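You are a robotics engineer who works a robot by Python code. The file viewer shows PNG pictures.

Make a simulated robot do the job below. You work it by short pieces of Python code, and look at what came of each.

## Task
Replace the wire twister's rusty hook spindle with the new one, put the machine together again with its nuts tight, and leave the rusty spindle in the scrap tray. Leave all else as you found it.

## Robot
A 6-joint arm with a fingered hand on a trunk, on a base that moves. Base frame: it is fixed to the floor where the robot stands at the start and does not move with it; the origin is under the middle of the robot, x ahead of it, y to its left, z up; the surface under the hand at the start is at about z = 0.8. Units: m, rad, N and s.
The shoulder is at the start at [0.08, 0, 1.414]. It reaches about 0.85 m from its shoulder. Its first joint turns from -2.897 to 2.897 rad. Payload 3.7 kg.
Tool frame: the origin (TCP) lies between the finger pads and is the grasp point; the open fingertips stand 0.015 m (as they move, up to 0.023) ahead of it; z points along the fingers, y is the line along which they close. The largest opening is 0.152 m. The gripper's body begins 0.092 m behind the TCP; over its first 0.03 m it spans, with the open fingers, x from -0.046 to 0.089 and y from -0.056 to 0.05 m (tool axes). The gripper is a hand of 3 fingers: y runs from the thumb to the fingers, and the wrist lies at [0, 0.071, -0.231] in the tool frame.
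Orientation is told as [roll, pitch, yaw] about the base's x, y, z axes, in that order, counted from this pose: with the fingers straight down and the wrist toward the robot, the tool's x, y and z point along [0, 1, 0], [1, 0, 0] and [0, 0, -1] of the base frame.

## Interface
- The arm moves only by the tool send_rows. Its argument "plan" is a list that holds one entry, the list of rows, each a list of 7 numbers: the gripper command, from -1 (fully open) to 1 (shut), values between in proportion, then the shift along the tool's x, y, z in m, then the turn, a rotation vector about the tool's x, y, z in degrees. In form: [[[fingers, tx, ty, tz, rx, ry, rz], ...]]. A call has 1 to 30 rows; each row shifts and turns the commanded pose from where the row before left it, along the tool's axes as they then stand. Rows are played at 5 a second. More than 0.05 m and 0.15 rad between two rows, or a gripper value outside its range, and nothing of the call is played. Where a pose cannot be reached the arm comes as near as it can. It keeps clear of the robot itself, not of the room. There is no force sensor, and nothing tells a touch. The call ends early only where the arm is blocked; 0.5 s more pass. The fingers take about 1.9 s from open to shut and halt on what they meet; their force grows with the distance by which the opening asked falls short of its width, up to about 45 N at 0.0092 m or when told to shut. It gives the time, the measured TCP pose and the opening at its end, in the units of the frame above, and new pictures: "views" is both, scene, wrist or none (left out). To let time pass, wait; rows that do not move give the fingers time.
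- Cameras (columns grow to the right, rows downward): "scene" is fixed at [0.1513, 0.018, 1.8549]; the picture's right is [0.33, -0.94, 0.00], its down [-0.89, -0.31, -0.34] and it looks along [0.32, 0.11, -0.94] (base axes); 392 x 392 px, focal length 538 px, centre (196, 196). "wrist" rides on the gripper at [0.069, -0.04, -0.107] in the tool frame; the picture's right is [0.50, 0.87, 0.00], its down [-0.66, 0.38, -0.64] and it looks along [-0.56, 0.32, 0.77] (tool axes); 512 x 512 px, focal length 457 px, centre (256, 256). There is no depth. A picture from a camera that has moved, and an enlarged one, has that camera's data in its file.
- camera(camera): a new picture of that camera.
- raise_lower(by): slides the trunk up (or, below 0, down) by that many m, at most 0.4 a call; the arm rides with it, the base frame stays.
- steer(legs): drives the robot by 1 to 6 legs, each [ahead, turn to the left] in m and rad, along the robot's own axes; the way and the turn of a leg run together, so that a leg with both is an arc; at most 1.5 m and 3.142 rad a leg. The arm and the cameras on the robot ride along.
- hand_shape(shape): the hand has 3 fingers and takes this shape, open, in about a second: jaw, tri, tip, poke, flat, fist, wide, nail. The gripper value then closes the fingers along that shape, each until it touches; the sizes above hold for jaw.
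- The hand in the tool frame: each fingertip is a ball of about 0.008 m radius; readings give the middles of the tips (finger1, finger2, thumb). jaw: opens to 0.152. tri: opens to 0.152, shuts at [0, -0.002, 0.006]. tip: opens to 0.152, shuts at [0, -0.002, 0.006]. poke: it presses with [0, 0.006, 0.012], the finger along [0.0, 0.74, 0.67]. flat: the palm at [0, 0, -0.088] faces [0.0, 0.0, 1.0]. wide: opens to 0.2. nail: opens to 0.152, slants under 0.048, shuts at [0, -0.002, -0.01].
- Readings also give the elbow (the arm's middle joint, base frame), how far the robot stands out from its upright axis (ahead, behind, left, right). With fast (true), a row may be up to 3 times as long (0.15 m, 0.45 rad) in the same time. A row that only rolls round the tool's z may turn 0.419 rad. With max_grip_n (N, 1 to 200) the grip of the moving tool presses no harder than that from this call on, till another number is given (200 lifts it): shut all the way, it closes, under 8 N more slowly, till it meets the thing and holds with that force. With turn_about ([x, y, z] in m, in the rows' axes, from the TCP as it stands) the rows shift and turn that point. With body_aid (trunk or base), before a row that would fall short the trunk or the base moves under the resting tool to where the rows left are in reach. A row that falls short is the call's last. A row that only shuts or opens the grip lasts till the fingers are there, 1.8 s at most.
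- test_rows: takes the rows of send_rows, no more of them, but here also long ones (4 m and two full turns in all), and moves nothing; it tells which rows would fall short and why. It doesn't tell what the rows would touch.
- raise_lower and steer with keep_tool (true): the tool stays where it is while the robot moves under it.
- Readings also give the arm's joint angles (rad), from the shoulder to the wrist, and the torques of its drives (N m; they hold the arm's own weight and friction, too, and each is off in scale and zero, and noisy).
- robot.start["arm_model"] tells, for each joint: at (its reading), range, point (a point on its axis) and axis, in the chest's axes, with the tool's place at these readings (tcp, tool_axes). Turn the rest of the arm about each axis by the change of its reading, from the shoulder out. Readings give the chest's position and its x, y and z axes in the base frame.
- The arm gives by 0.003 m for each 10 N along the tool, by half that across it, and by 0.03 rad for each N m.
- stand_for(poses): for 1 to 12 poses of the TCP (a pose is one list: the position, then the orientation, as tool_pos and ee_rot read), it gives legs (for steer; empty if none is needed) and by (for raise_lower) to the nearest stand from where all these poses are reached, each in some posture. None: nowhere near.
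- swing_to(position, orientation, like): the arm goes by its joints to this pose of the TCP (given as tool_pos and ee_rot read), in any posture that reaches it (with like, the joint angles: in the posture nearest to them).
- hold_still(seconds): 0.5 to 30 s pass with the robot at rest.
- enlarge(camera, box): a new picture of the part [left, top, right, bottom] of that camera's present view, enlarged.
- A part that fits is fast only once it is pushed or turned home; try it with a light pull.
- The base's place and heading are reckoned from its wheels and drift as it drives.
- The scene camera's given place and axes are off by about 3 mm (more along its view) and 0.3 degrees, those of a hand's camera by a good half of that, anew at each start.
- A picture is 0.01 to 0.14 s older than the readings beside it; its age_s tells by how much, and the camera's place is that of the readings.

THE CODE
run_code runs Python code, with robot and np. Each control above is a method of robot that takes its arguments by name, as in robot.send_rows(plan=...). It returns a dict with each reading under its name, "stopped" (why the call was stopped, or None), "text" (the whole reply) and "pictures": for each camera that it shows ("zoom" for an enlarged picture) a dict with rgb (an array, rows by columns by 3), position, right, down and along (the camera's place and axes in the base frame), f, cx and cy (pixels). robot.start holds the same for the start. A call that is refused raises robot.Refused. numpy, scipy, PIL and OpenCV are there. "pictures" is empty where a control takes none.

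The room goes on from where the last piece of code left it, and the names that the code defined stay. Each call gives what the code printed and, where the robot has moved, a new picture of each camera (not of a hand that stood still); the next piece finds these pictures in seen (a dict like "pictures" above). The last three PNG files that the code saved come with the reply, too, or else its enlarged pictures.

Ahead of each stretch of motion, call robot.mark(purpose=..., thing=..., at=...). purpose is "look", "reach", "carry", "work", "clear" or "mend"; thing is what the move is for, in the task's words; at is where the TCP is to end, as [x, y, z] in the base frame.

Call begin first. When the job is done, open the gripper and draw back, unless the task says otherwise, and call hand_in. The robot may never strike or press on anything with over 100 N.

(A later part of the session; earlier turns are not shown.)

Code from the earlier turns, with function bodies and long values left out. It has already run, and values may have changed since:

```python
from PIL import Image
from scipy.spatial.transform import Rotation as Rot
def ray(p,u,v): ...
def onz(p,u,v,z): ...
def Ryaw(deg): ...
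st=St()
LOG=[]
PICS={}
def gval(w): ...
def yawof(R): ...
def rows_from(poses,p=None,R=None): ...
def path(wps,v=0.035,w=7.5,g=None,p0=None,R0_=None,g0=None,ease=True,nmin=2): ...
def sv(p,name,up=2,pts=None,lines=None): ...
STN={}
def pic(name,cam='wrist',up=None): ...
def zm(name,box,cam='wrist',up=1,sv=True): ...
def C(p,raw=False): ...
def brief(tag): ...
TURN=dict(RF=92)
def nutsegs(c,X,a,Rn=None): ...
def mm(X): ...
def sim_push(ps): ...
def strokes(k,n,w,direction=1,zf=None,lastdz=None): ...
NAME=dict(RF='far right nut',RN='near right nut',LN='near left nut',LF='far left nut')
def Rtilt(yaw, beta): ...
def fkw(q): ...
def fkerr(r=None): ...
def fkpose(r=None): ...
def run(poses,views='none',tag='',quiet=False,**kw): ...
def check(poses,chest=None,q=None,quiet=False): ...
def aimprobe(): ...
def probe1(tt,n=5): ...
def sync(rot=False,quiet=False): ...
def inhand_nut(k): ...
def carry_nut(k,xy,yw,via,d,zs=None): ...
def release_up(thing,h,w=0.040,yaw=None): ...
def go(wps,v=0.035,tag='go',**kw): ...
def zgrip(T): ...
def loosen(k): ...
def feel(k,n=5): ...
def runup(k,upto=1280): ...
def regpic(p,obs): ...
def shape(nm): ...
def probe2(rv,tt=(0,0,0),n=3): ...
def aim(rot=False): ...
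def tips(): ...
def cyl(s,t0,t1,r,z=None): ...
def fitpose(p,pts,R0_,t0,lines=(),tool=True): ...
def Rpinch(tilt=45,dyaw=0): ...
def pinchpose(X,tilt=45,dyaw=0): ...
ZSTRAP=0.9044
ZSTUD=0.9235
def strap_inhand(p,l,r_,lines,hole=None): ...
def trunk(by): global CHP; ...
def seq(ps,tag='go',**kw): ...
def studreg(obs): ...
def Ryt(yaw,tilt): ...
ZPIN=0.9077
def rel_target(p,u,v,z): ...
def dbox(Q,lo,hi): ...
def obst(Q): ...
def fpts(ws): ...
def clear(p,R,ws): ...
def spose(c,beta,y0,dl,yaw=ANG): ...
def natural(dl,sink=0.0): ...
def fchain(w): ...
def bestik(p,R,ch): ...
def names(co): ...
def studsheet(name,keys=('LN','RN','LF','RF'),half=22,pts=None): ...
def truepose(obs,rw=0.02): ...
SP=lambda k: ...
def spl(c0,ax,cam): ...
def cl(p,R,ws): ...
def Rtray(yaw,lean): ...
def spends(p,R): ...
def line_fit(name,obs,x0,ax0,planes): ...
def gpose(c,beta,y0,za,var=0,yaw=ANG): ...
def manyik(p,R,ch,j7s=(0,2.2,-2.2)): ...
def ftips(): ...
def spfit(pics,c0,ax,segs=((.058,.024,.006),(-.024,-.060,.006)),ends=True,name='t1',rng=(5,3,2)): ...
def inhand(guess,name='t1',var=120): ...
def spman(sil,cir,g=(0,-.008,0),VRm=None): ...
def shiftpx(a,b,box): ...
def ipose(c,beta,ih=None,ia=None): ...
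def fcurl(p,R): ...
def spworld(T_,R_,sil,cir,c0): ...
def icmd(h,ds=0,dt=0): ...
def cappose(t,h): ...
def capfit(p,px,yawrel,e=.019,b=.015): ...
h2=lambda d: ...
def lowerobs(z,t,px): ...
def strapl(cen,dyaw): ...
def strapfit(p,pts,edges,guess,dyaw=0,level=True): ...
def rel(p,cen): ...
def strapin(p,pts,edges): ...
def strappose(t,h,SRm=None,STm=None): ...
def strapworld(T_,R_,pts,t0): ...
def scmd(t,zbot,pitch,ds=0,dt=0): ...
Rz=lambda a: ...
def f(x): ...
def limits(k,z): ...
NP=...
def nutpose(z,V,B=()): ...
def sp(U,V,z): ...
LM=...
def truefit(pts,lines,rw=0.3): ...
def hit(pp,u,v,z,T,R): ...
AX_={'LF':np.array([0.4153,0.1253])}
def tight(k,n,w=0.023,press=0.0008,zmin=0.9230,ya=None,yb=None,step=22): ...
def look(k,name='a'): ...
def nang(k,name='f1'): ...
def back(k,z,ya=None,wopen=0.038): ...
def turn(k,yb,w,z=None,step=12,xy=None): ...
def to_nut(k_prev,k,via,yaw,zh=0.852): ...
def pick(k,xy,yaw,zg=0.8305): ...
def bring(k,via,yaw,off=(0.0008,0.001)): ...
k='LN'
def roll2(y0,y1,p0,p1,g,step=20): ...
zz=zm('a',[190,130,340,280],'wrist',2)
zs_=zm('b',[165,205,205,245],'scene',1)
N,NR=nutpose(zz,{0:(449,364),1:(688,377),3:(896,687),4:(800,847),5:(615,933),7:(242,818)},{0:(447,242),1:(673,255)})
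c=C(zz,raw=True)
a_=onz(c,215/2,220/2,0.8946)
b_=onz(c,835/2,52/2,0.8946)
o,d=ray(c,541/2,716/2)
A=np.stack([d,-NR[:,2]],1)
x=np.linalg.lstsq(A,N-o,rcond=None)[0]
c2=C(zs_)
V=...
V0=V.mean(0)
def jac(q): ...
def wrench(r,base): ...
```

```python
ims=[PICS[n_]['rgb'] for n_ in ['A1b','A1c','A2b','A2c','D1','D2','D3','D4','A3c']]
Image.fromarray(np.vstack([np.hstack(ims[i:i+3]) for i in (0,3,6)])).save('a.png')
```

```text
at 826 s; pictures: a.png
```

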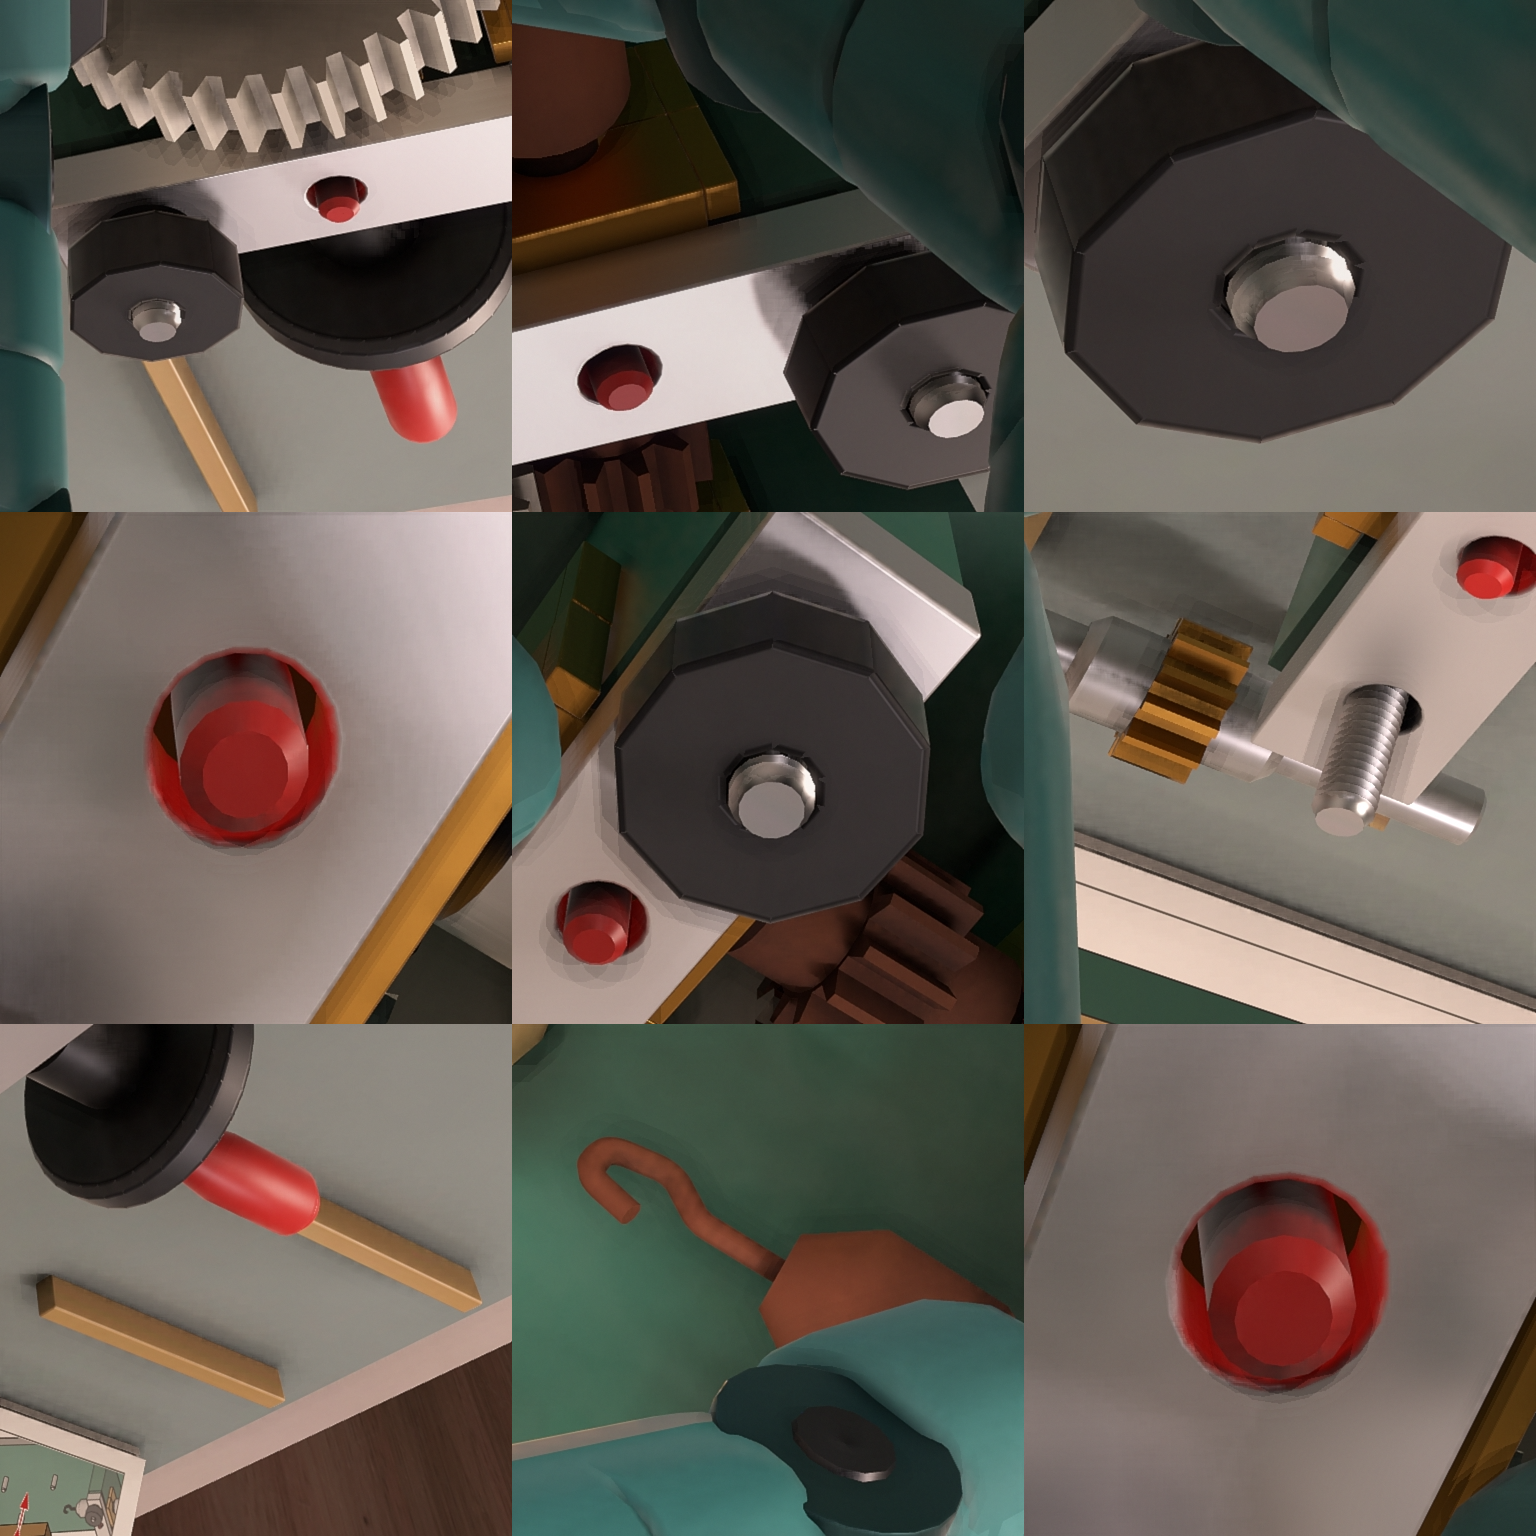

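```python
def prot(z,V,S,B={},sc_=2):
    N,NR=nutpose(z,{i:(u*sc_,v*sc_) for i,(u,v) in V.items()},{i:(u*sc_,v*sc_) for i,(u,v) in B.items()})
    o,d=ray(C(z,raw=True),S[0]*sc_/2,S[1]*sc_/2);x=np.linalg.lstsq(np.stack([d,-NR[:,2]],1),N-o,rcond=None)[0];print('   protrusion',round(x[1]*1000,2));return x[1]
prot(PICS['A2b'],{0:(147,157),1:(293,111),4:(472,319),5:(371,402),6:(238,442),7:(113,421),8:(42,352),9:(50,248)},(276,318),{0:(110,60),9:(18,155)})
prot(PICS['D1'],{0:(261,130),1:(361,164),2:(417,236),3:(412,321),4:(350,388),5:(259,410),6:(168,386),7:(107,321),8:(105,236),9:(162,160)},(259.5,297.5),{0:(260,79),1:(356,109),9:(166,107)})
prot(PICS['A3a'],{0:(180,47),1:(352,55),2:(484,145),3:(511,277),4:(454,397),5:(325,459),6:(171,455),7:(45,383),9:(38,135)},(254,305))
```

```text
res 3.9 top-stn [ -6.3  72.6 -22. ] tilt [-0.3  1.2] ang 4.800000000000011 bottom-stn [ -6.6  72.5 -38. ]
   protrusion 2.92
res 2.8 top-stn [  0.6   0.4 -24.9] tilt [-1.1  1. ] ang 4.800000000000011 bottom-stn [  0.3   0.1 -40.9]
   protrusion 2.74
res 5.4 top-stn [ 1.  -0.4 -1.5] tilt [-0.  -0.5] ang 4.900000000000006 bottom-stn [  1.2  -0.4 -17.5]
   protrusion 3.13
at 826 s; pictures: none, as the robot has not moved
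```

```python
turn(k,120,0.018,0.9208,step=6);nang(k,'b')
print(wrench(st.r,np.array([-.4,6.9,0,4.6,-.42,.15,-.11])))
```

```text
turn t 827.0 fk [-3.1 -4.  -0.3] [-0.4 -0.2  1.3] rd [-0.8 -5.8 -1.7] gap 0.028 tq [-1.35, 9.18, -0.33, 6.41, 0.68, 0.53, 0.87] ch 1.4773
   rho [17.2 22.1 15.7] z [4.3 4.3 2.9] ang [ 31. 152. -92.]
LN fit [0.9223, 19.8, 1.5, 0.063] yaw 121.0
(array([ 0.45,  6.32,  1.58,  0.18, -0.06, -0.71]), array([1.27, 1.09, 1.59, 0.26, 0.26, 0.13]))
at 827 s; pictures: scene, wrist, b.png
```

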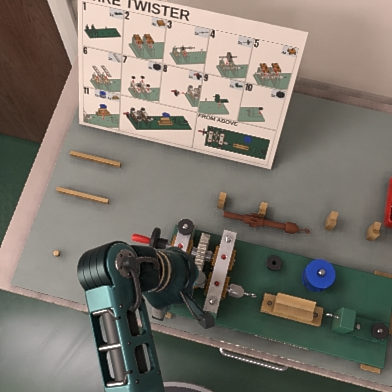

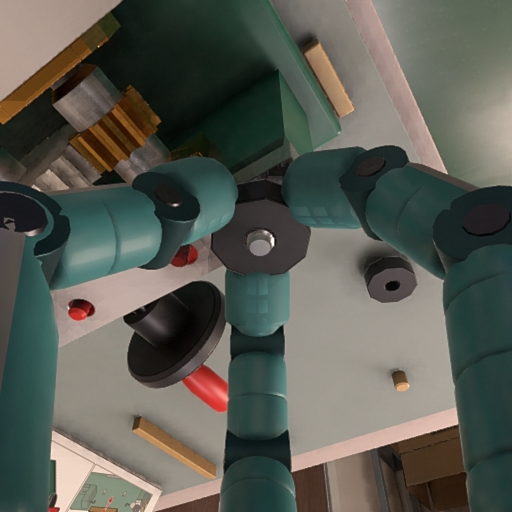

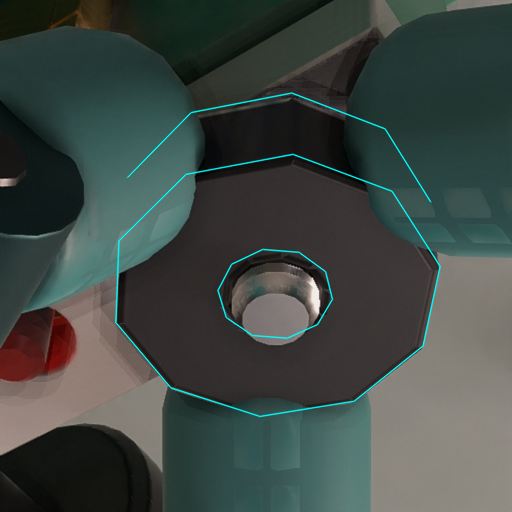

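```python
def to_nut(k_prev,k,via,yaw,zh=0.852,zg=0.8305):
    sync(quiet=True)
    robot.mark(purpose='clear',thing=NAME[k_prev],at=[*st.p[:2],0.95])
    x0=st.p.copy();G_=gval(0.046)
    ps=[(x0+[0,0,0.0008],st.R,G_)]+[(x0+[0,0,h],st.R,G_) for h in (0.008,0.022)]
    n0=len(ps)
    ps+=path(via+[((*NP[k],zh+0.045),yaw,gval(0.044)),((*NP[k],zh),yaw,gval(0.044))],p0=ps[-1][0],R0_=ps[-1][1],g0=G_,v=0.035)
    assert check(ps)[0]<5e-4
    t=robot.test_rows(plan=[rows_from(ps[:30])])['text'];assert 'every row' in t,t
    run(ps[:n0],tag='clear',quiet=True)
    robot.mark(purpose='reach',thing=NAME[k],at=[*NP[k],zg])
    run(ps[n0:],tag='hover nut',quiet=True);brief('hover');sync()
sc=pic('_s','scene')
NP['RN']=np.array([0.2812,0.2470])
to_nut('LN','RN',[((0.292,0.17,0.958),145),((0.283,0.235,0.93),172)],178)
p=pic('_w');c=C(p)
sv(c,'a',2,lines=nutsegs(c,np.array([*NP['RN'],0.8285]),0))
zb=zm('b',[140,205,260,325],'scene',2)
```

```text
check: n 14 worst 0.0 margin 0.206 max dq 0.14 end q [-0.85  0.12  0.    1.36 -0.6  -1.07 -2.07]
hover t 831.6 fk [-2.8 -1.4 -1.2] [0.2 0.1 0.2] rd [-0.6 -1.5 -2. ] gap 0.0437 tq [-0.3, 7.97, -0.56, 4.55, -0.21, 0.29, -0.1] ch 1.4777
   sync [-0.2 -0.2 -0.1]
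at 832 s; pictures: scene, wrist, a.png, b.png
```

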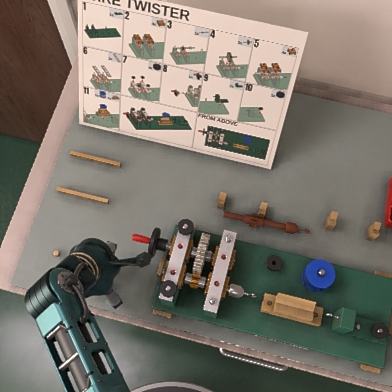

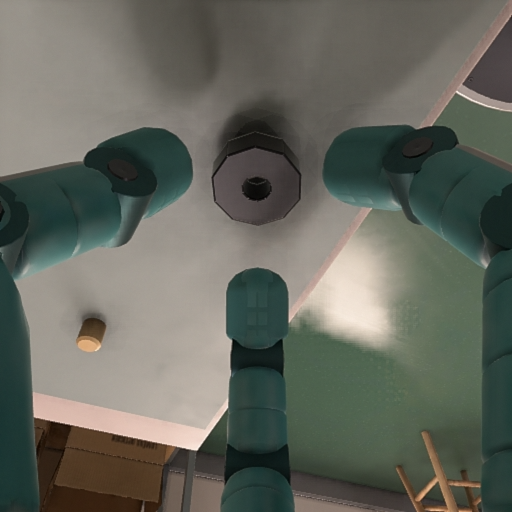

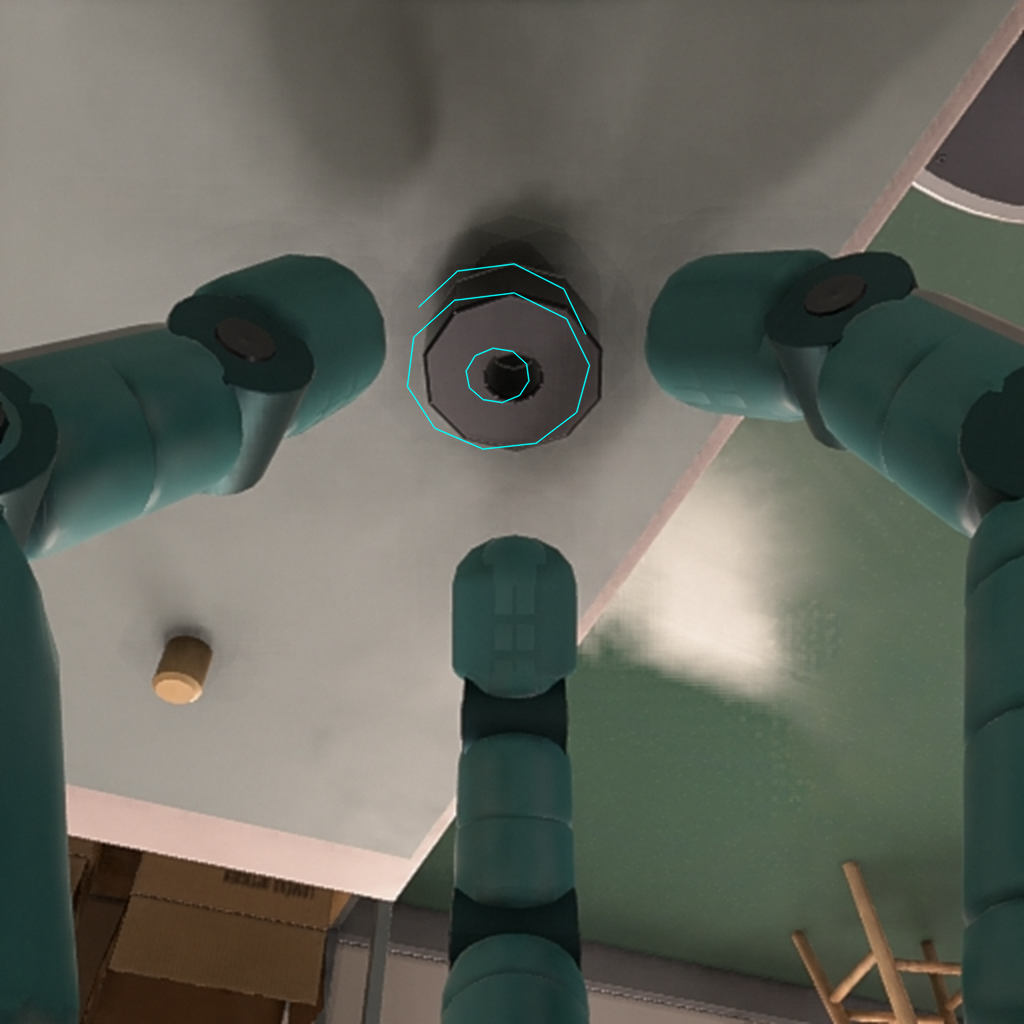

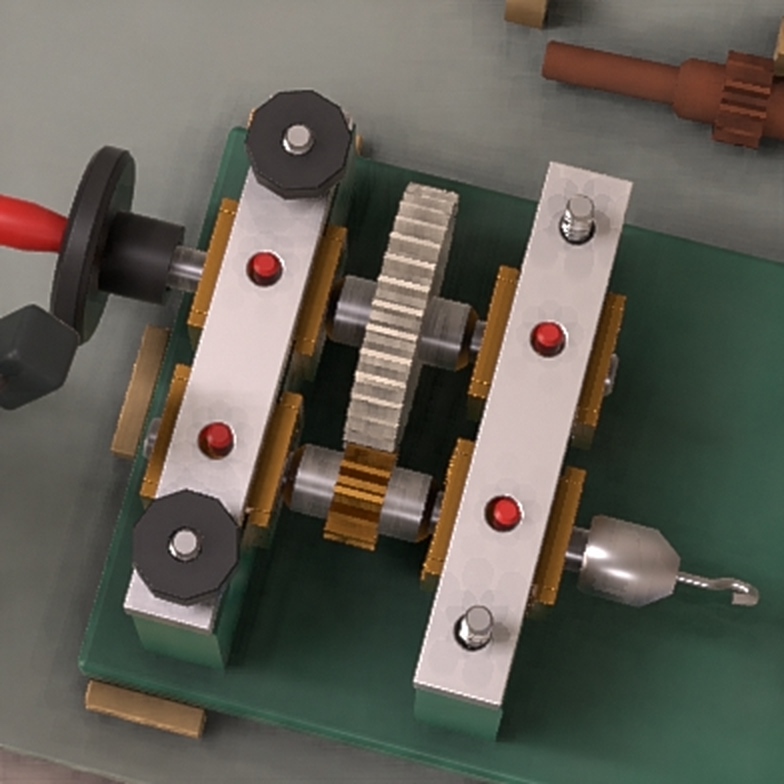

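```python
t_=rel_target(p,257,187.5,0.8285);print(t_,st.p)
pick('RN',t_[:2],178,0.8316)
bring('RN',[((0.283,0.225,0.93),None),((0.292,0.15,0.966),None),((0.301,0.08,0.966),None)],178,off=(0.0012,0.0022))
z1=zm('a',[186,110,336,260],'wrist',2)
```

```text
seen at [-67.5 212.3 828.5] station-aim [-2.4 -1.  -1. ]
[0.2813 0.2467 0.8285] [0.281  0.2468 0.8519]
  check: n 5 worst 0.0 margin 0.946 max dq 0.04 end q [-0.85  0.13  0.    1.25 -0.63 -1.   -2.01]
grip nut t 834.0 fk [-2.7 -1.2  0.2] [0.1 0.1 0.2] rd [-2.  -3.1 -1.6] gap 0.0272 tq [-0.22, 7.42, -1.01, 4.76, -0.41, 0.32, -0.13] ch 1.4777
   rho [19.8 19.4 17.7] z [5.8 4.8 4.8] ang [ 28. 150. -85.]
  check: n 12 worst 0.0 margin 0.061 max dq 0.16 end q [-0.16 -0.14  0.    2.01 -0.13 -1.18 -2.94]
carry nut t 836.9 fk [-2.7 -1.6 -0.3] [0.  0.2 0.1] rd [-0.5 -1.4 -2.2] gap 0.0266 tq [-0.41, 3.87, -0.14, 4.64, -0.15, 0.62, -0.15] ch 1.4777
   sync [ 0.3  0.2 -0.1] 
   rho [19.8 19.4 17.7] z [5.8 4.8 4.8] ang [ 28. 150. -85.]
at 837 s; pictures: scene, wrist, a.png
```

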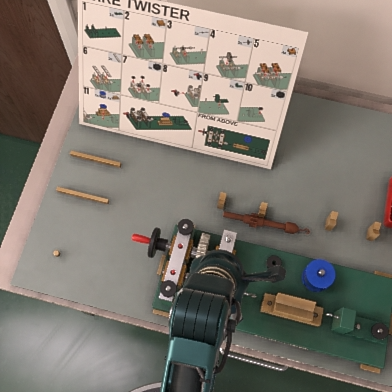

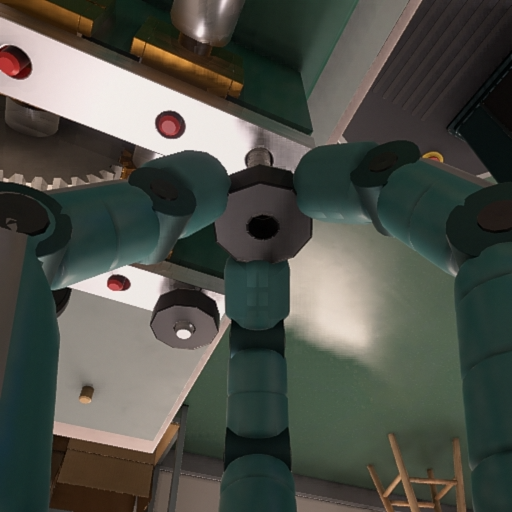

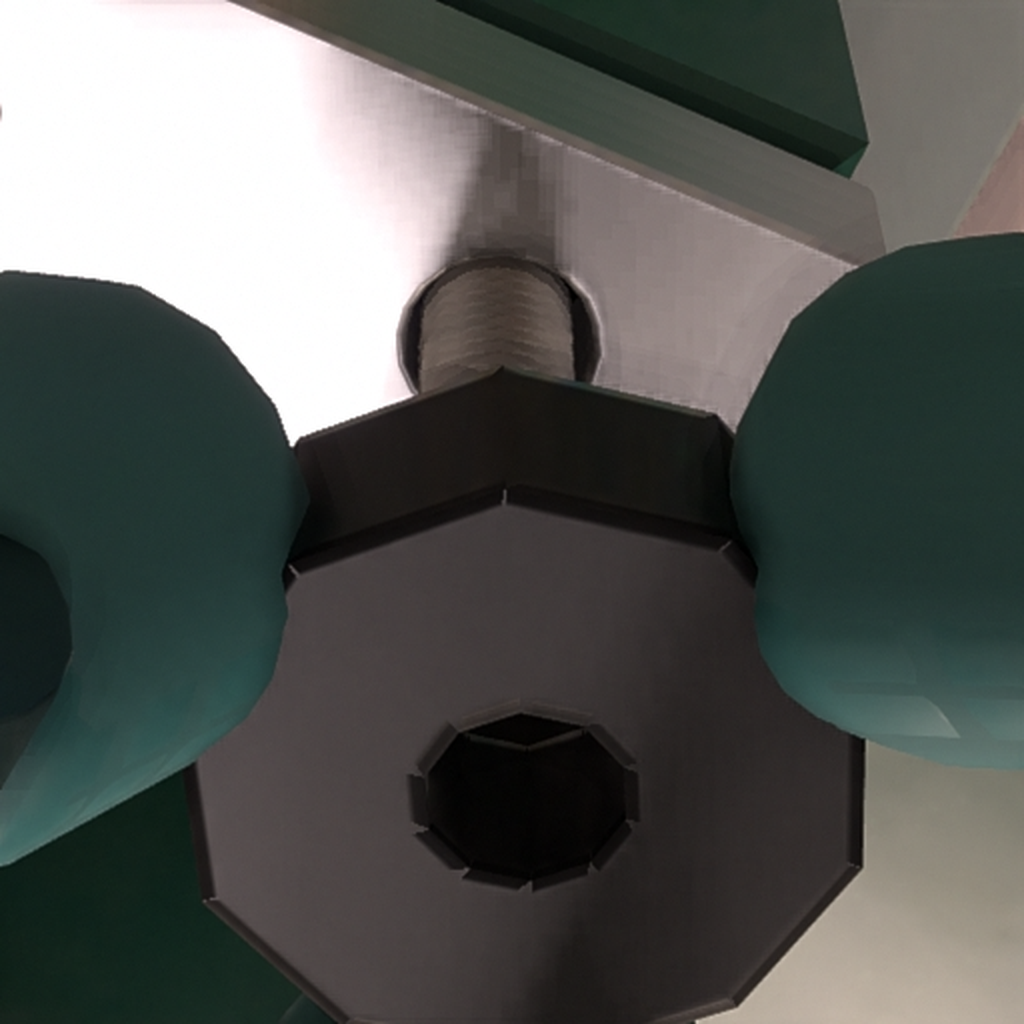

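```python
z2=zm('a',[0,20,90,110]);z3=zm('b',[125,80,215,170]);z4=zm('c',[140,275,230,365])
N,NR=nutpose(z1,{0:(505,489),1:(732,540),3:(863,867),4:(736,1006),7:(203,901),9:(289,565)},{0:(502,366),1:(717,414),9:(295,441)})
```

```text
res 1.4 top-stn [-0.8 -1.8  0.7] tilt [-0.3 -0.7] ang 13.700000000000003 bottom-stn [ -0.6  -1.8 -15.3]
at 837 s; pictures: a.png, b.png, c.png
```

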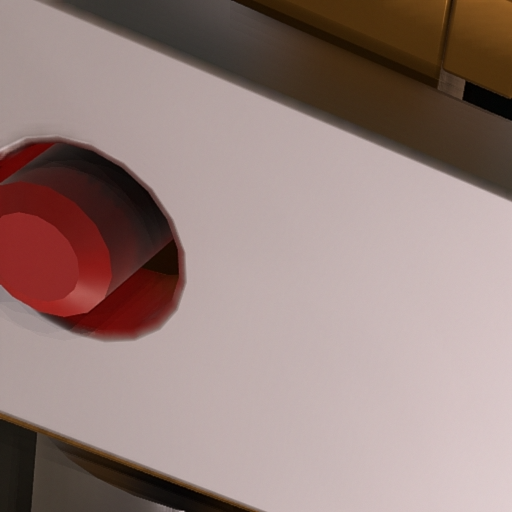

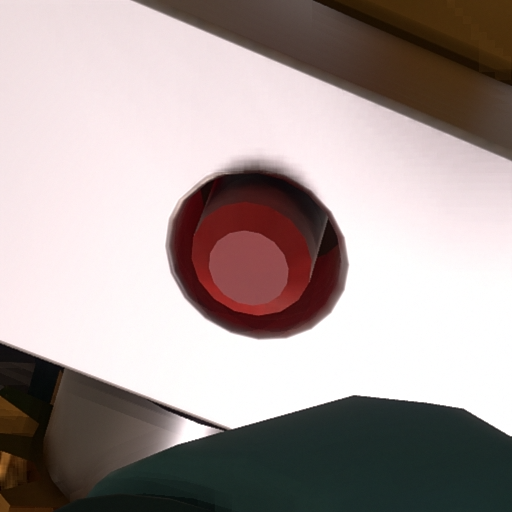

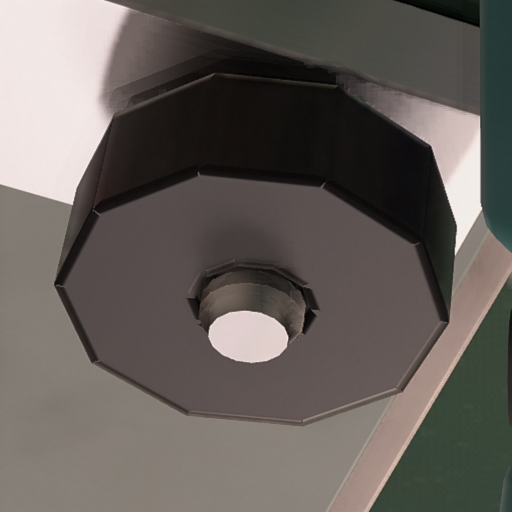

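```python
prot(z4,{0:(198,168),1:(326,179),2:(420,241),3:(449,322),4:(403,392),5:(303,425),6:(187,414),7:(92,362),8:(54,286),9:(94,208)},(248,336),{0:(216,73),1:(339,84),2:(432,146),9:(113,116)})
Tt,Rt=truefit([(z2,LM['pRF'],33,257),(z3,LM['pRN'],248,268),(z4,LM['LN'],248,336)],[])
print('TCP',Tt,'aim',st.p,'stn',STN[z1['stn']][0])
print('stud base',hit(z1,497/2,333/2,ZSTRAP,Tt,Rt),'map',LM['RN'])
for dz in (0.001,0,-0.001): print('nut top',hit(z1,524/2,795/2,Tt[2]+dz,Tt,Rt))
```

```text
res 4.1 top-stn [ -6.3  78.  -24.5] tilt [ 0. -0.] ang 19.899999999999977 bottom-stn [ -6.3  78.  -40.5]
   protrusion 3.02
true-stn [ 0.5  0.7 -1.7] rot [0.2  0.25 0.05] res 0.46
TCP [0.3052 0.0362 0.9449] aim [0.3073 0.037  0.9469] stn [0.3047 0.0355 0.9466]
stud base [0.305  0.0353 0.9044] map [0.3056 0.0348 0.9235]
nut top [0.3048 0.0339 0.9459]
nut top [0.3044 0.0346 0.9449]
nut top [0.304  0.0352 0.9439]
at 837 s; pictures: none, as the robot has not moved
```

```python
k='RN';xy=st.p[:2]+[0.0007,0.0009]
ps=[(np.array([*xy,z]),Ryaw(178),st.g) for z in (0.9455,0.943,0.9405,0.938,0.936)]
seq(ps,'nut on');ftips()
z1b=zm('a',[186,110,336,260],'wrist',1)
```

```text
check: n 5 worst 0.0 margin 0.065 max dq 0.01 end q [-0.16 -0.14  0.    1.96 -0.14 -1.14 -2.93]
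nut on t 838.4 fk [-2.2 -1.3  0.3] [0.  0.1 0.1] rd [-1.2 -1.8 -1.4] gap 0.0266 tq [-0.6, 4.33, -0.45, 5.14, 0.05, 0.65, -0.03] ch 1.4777
   rho [19.8 19.4 17.7] z [5.8 4.8 4.8] ang [ 28. 150. -85.]
at 838 s; pictures: scene, wrist, a.png
```

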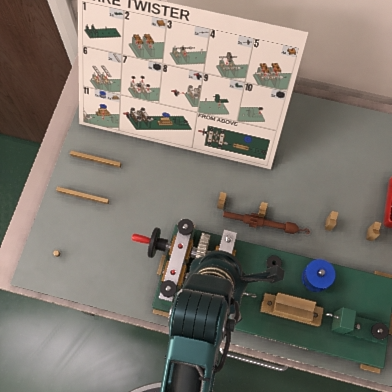

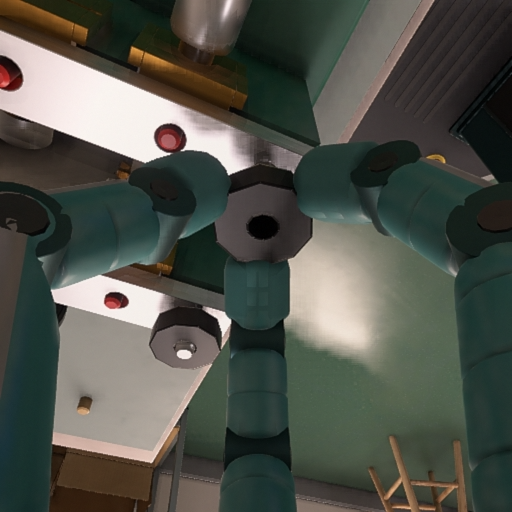

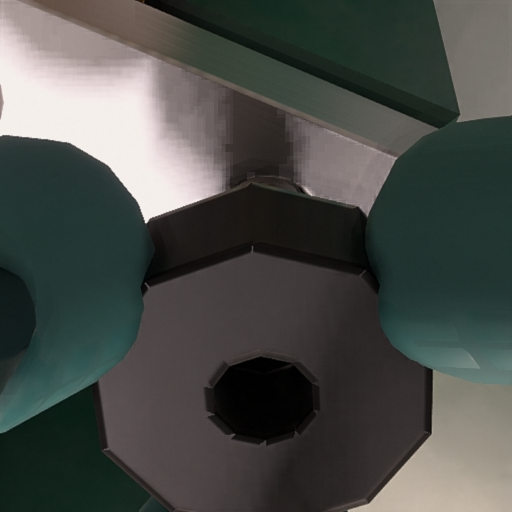

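```python
AX_[k]=np.array([0.3073,0.0360])
ps=[(np.array([*xy,z]),Ryaw(178),st.g) for z in (0.932,0.9285,0.926,0.9248)]
seq(ps,'nut seat')
robot.mark(purpose='work',thing=NAME[k],at=[*AX_[k],0.922])
ps=roll2(178,87,st.p,[*(AX_[k]+[0.0015,-0.0005]),0.9243],st.g)
seq(ps,'stroke1');ftips()
TURN[k]=1400
pz=look(k,'a')
tight(k,2);ftips();sync();pz=look(k,'b')
```

```text
check: n 4 worst 0.0 margin 0.073 max dq 0.02 end q [-0.16 -0.15  0.    1.93 -0.14 -1.1  -2.92]
nut seat t 839.7 fk [-3.3 -1.3  0.9] [-0.1  0.1  0.2] rd [ 0.1 -2.1  0.3] gap 0.0265 tq [-1.12, 3.21, -0.4, 4.29, 0.68, 0.48, 0.25] ch 1.4771
  check: n 6 worst 0.0 margin 0.062 max dq 0.38 end q [-0.32  0.11  0.    1.64 -0.7  -1.94 -1.4 ]
stroke1 t 841.4 fk [-3.4 -1.7  1.5] [0.1 0.  0. ] rd [-2.4 -1.7  1.3] gap 0.0274 tq [-0.51, 7.41, -0.62, 3.8, -0.01, 0.16, 0.04] ch 1.477
   rho [19.8 19.  17.7] z [5.8 5.  4.8] ang [ 28. 147. -85.]
RN 1218 t 850.9 fk [-2.9 -1.8  0.9] [ 0.1 -0.1  0.2] rd [-0.7 -2.2 -1.4] gap 0.0275 tq [0.12, 7.3, -0.09, 3.99, -0.63, -0.3, -0.32] ch 1.4774
   rho [19.8 19.8 19.3] z [4.8 4.5 4.8] ang [ 30. 150. -90.]
   sync [ 0.  -0.2  0.4]
at 851 s; pictures: scene, wrist, a.png, b.png
```

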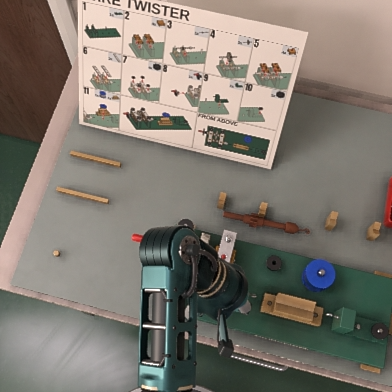

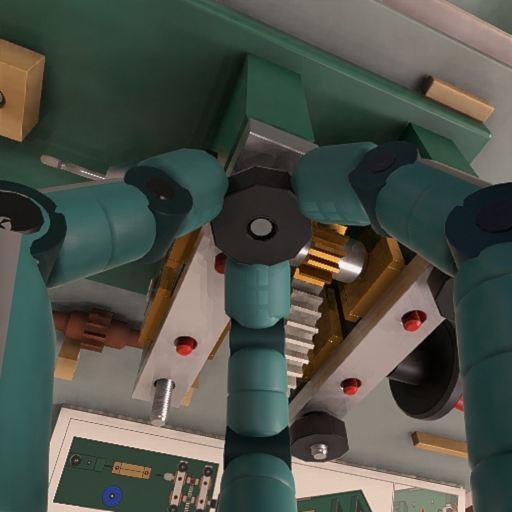

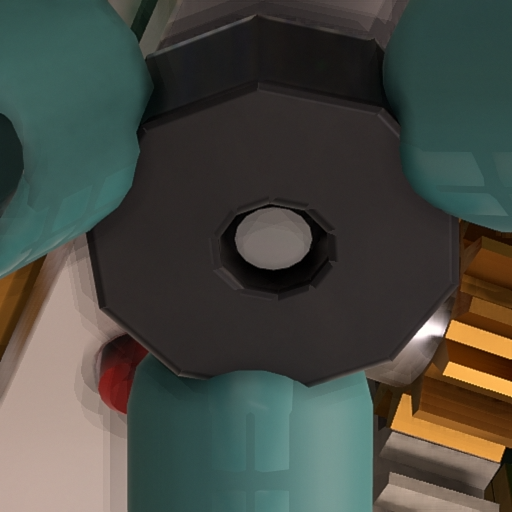

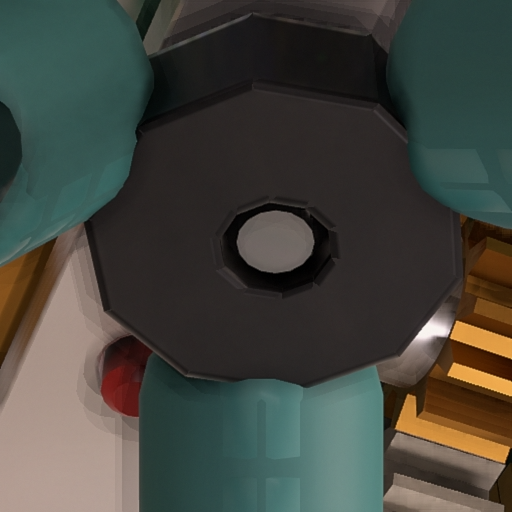

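```python
zl=zm('c',[280,398,360,478])
TURN[k]=1180
for i in range(3):
    tight(k,3,zmin=0.9243);ftips();sync()
    if st.r['finger_gap']>0.032: break
pz=look(k,'b')
```

```text
RN 907 t 865.7 fk [-3.  -2.   0.1] [-0.  -0.   0.1] rd [-0.8 -2.1 -0.5] gap 0.0268 tq [-0.88, 8.09, 0.16, 5.28, -0.68, 0.06, -0.09] ch 1.4774
   rho [20.1 20.1 18.9] z [5.1 5.1 4.8] ang [ 31. 149. -87.]
   sync [ 0.  -0.1  0.4] 
RN 634 t 881.0 fk [-3.1 -2.4  0.4] [-0.1  0.1 -0.1] rd [-0.9 -3.4 -0.8] gap 0.0257 tq [-0.63, 9.07, -0.57, 4.94, -0.03, 0.18, -0.13] ch 1.4774
   rho [20.8 19.5 18.2] z [5.  5.5 4.9] ang [ 30. 148. -89.]
   sync [ 0.  -0.  -0.1] 
RN 361 t 895.5 fk [-3.2 -1.7 -0.4] [-0.1 -0.1 -0.2] rd [-0.6 -2.2 -2.4] gap 0.027 tq [-0.28, 8.12, 0.01, 4.39, -0.05, -0.12, -0.31] ch 1.4771
   rho [19.3 20.1 19.1] z [5.4 5.  5.2] ang [ 30. 151. -90.]
   sync [ 0.  -0.  -0.1]
at 895 s; pictures: scene, wrist, c.png, b.png
```

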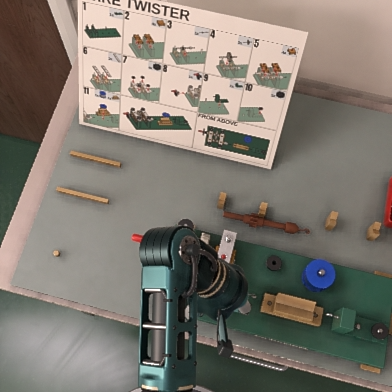

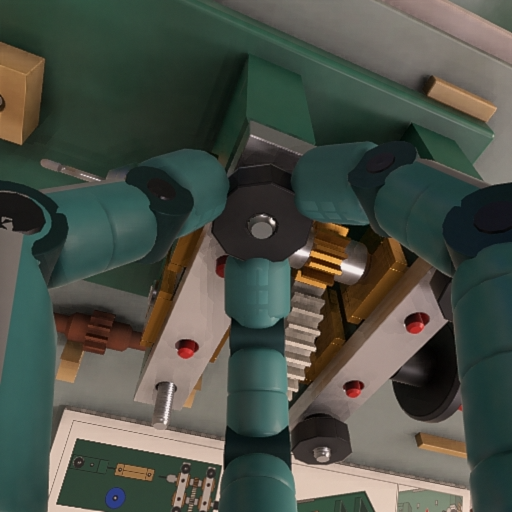

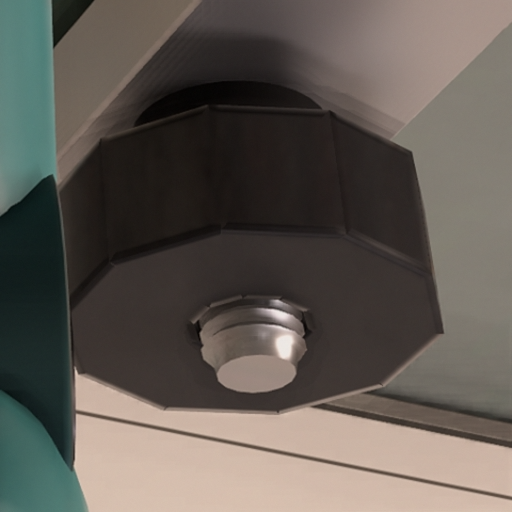

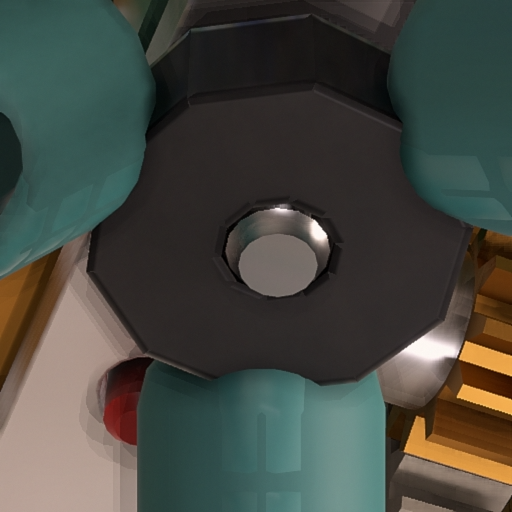

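```python
prot(zl,{0:(222,226),1:(346,229),2:(432,268),3:(443,332),4:(383,387),5:(277,414),6:(165,409),7:(77,372),9:(110,259)},(257,373),{0:(212,106),1:(331,111),2:(412,151),9:(101,139)})
prot(pz,{0:(188,96),1:(313,82),3:(471,228),4:(444,320),5:(354,382),7:(149,356),8:(87,272)},(278,264),{0:(190,30),1:(309,15)})
```

```text
res 3.4 top-stn [107.4  89.6  -3.7] tilt [ 0.  -0.3] ang 4.400000000000006 bottom-stn [107.5  89.6 -19.7]
   protrusion 3.64
res 5.1 top-stn [-0.9  0.9 -0.7] tilt [ 0.3 -0.5] ang 17.299999999999997 bottom-stn [ -0.7   0.9 -16.7]
   protrusion 1.69
at 895 s; pictures: none, as the robot has not moved
```

```python
tight(k,2,zmin=0.9243);ftips();sync()
tight(k,3,zmin=0.9228,ya=163);ftips();sync()
nang(k,'a');pz=look(k,'b')
```

```text
RN 179 t 905.2 fk [-3.  -1.5  0.1] [-0.3 -0.3 -0.2] rd [-1.1 -2.5 -2.4] gap 0.0281 tq [-0.51, 8.62, -0.47, 5.0, -0.04, -0.11, -0.24] ch 1.4771
   rho [19.6 20.1 18.5] z [3.6 5.  3.4] ang [ 31. 151. -90.]
   sync [ 0.  -0.  -0.1] 
RN -49 t 917.7 fk [-2.9 -1.1  0.2] [-0.3 -0.   0.2] rd [ 0.4 -3.4 -1.5] gap 0.0264 tq [-1.36, 7.53, -0.63, 4.53, -0.06, -0.24, -0.14] ch 1.4769
   rho [20.9 19.4 17.1] z [4.6 4.8 4.9] ang [ 28. 147. -91.]
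   sync [ 0.  -0.   0.3] 
RN fit [0.9201, 8.6, 2.4, 0.079] yaw 87.1
at 918 s; pictures: scene, wrist, a.png, b.png
```

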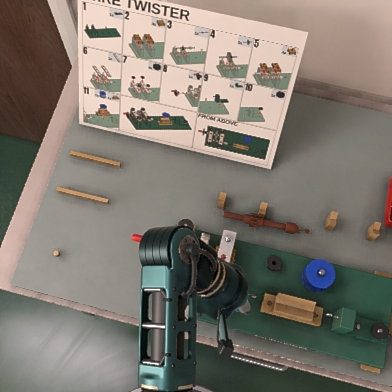

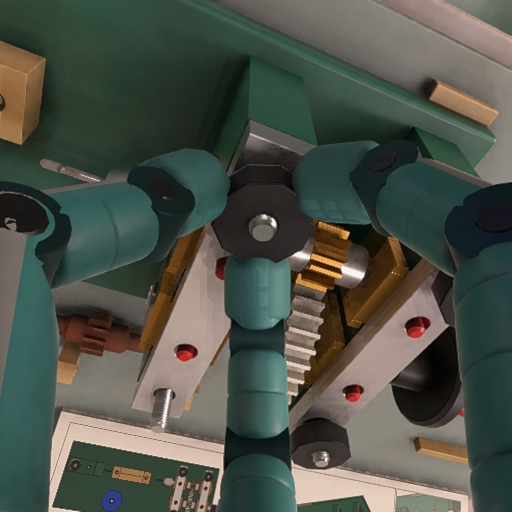

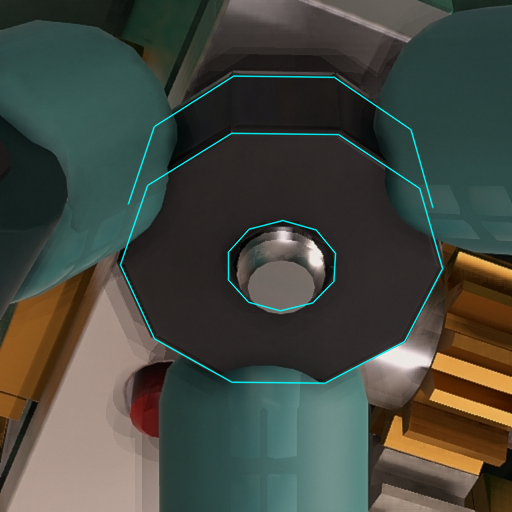

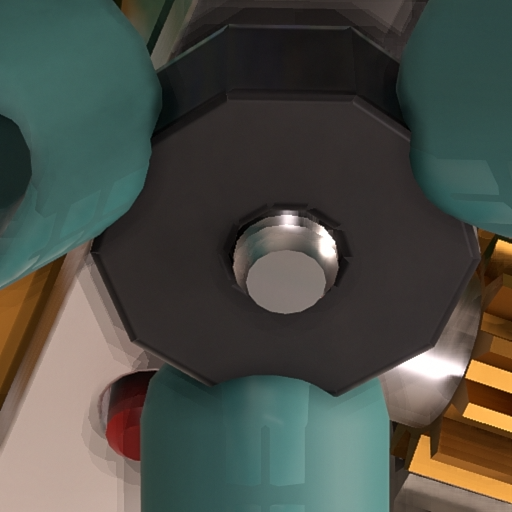

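```python
zr1=zm('a',[120,325,240,445],'wrist',2)
prot(pz,{0:(227,92),1:(355,94),3:(479,260),4:(434,347),5:(335,396),7:(132,341),8:(91,250)},(286,282),{0:(228,25),1:(351,27)})
zr2=zm('c',[310,290,440,420],'wrist',2)
```

```text
res 2.2 top-stn [-1.4  0.9 -0.4] tilt [0.2 0.2] ang 8.199999999999989 bottom-stn [ -1.5   1.  -16.4]
   protrusion 3.23
at 918 s; pictures: a.png, c.png
```

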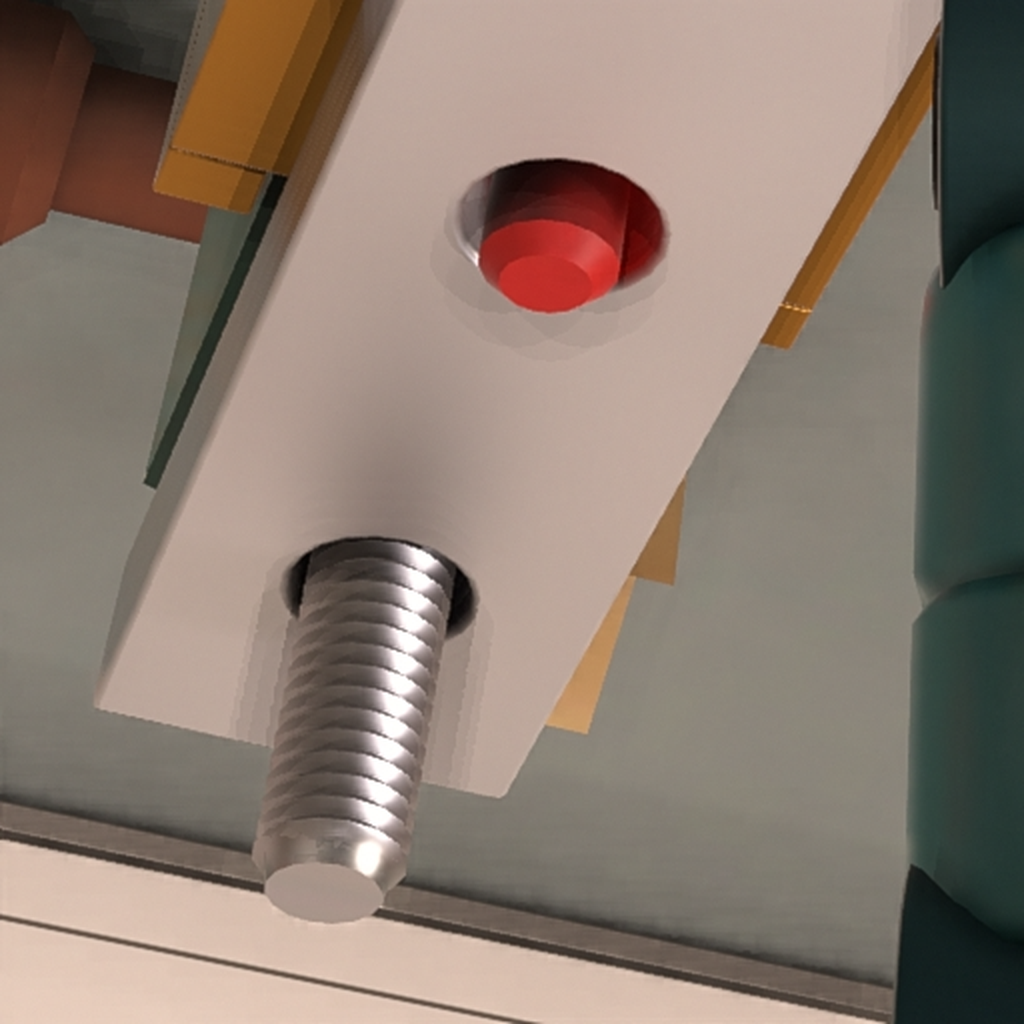

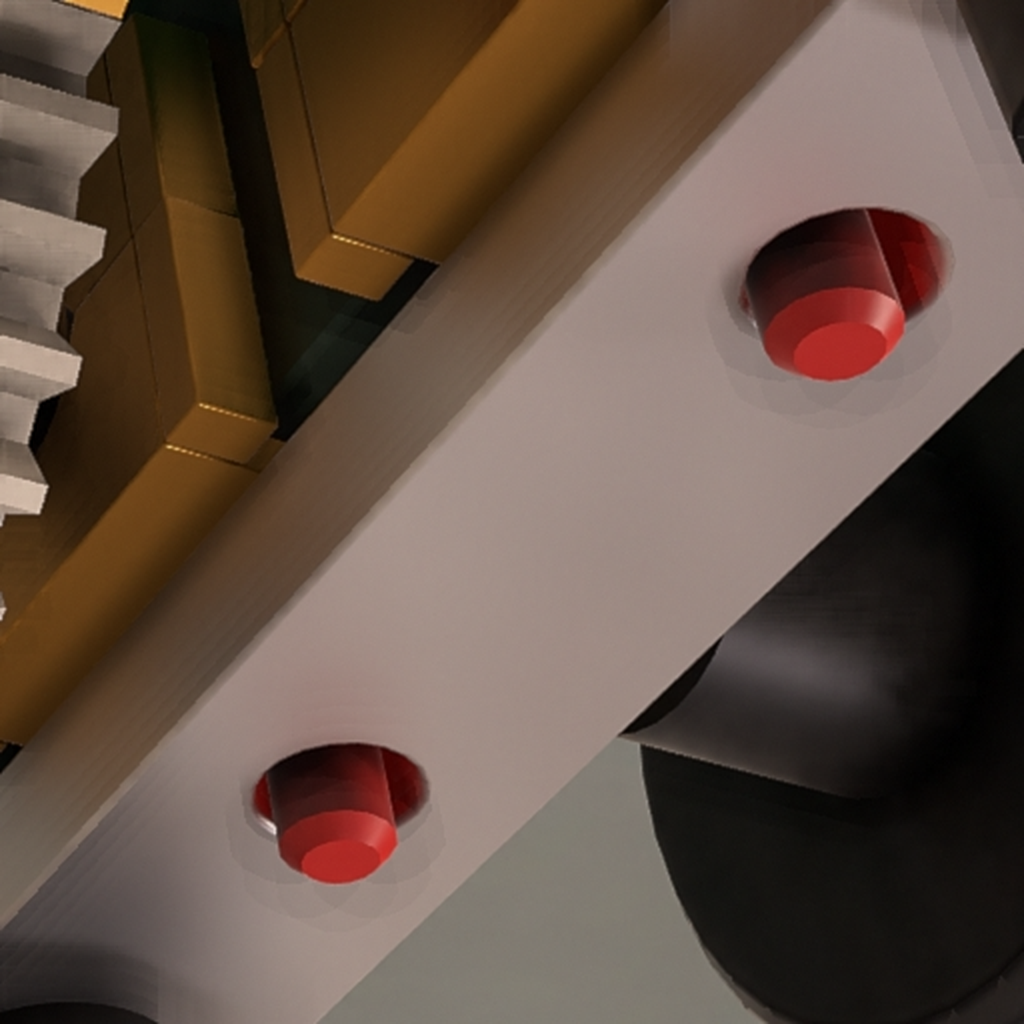

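```python
def standout(z,top,hole,ztop):
    c=C(z);T_=onz(c,top[0]/2,top[1]/2,ztop);o,d=ray(c,hole[0]/2,hole[1]/2)
    x=np.linalg.lstsq(np.stack([d,[0,0,1.]],1),T_-o,rcond=None)[0];return round(x[1]*1000,1),mm(T_)
print('RF stud',standout(zr1,(324,892),(380,590),ZSTUD))
print('RF pin',standout(zr1,(546,283),(563,226),ZPIN))
print('LF pin',standout(zr2,(341,862),(339,795),ZPIN))
print('LN pin',standout(zr2,(841,351),(845,272),ZPIN))
print('orig RN pin',standout(PICS['D1'],(82*2,428*2),(90*2,405*2),ZPIN),'RF stud, nut off',standout(PICS['D2'],(315*2,309*2),(358*2,198*2),ZSTUD))
print('orig LF pin',standout(PICS['A1b'],(341*2,212*2),(337*2,194*2),ZPIN),'RN pin',standout(PICS['A1c'],(110*2,396*2),(108*2,375*2),ZPIN))
```

```text
RF stud (np.float64(17.9), array([ 58.4,   1.8, 923.5]))
RF pin (np.float64(3.6), array([ 26. ,   1.9, 907.7]))
LF pin (np.float64(4.5), array([ 25.2,  84.1, 907.7]))
LN pin (np.float64(4.8), array([-25. ,  84.1, 907.7]))
orig RN pin (np.float64(4.4), array([-25.4,   0.5, 907.7])) RF stud, nut off (np.float64(18.3), array([ 57.8,   0.1, 923.5]))
orig LF pin (np.float64(3.6), array([ 24.9,  80.9, 907.7])) RN pin (np.float64(3.5), array([-24.6,   0.5, 907.7]))
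at 918 s; pictures: none, as the robot has not moved
```

```python
NP['RF']=np.array([0.4255,-0.0497])
to_nut('RN','RF',[((0.345,0.005,0.962),110),((0.412,-0.042,0.945),145)],152,zh=0.868,zg=0.847)
p=pic('_w');c=C(p)
sv(c,'a',2,lines=nutsegs(c,np.array([*NP['RF'],0.8445]),0))
```

```text
check: n 15 worst 0.0 margin 0.002 max dq 0.16 end q [ 0.05  0.23  0.    1.26 -0.37 -0.88 -2.55]
hover t 922.3 fk [-2.3 -1.   0.8] [ 0.3  0.2 -0.1] rd [-0.8 -1.  -0.7] gap 0.0446 tq [-0.03, 8.9, -0.39, 6.15, -0.23, 0.69, -0.03] ch 1.4769
   sync [-0.2  0.2 -0.1]
at 922 s; pictures: scene, wrist, a.png
```

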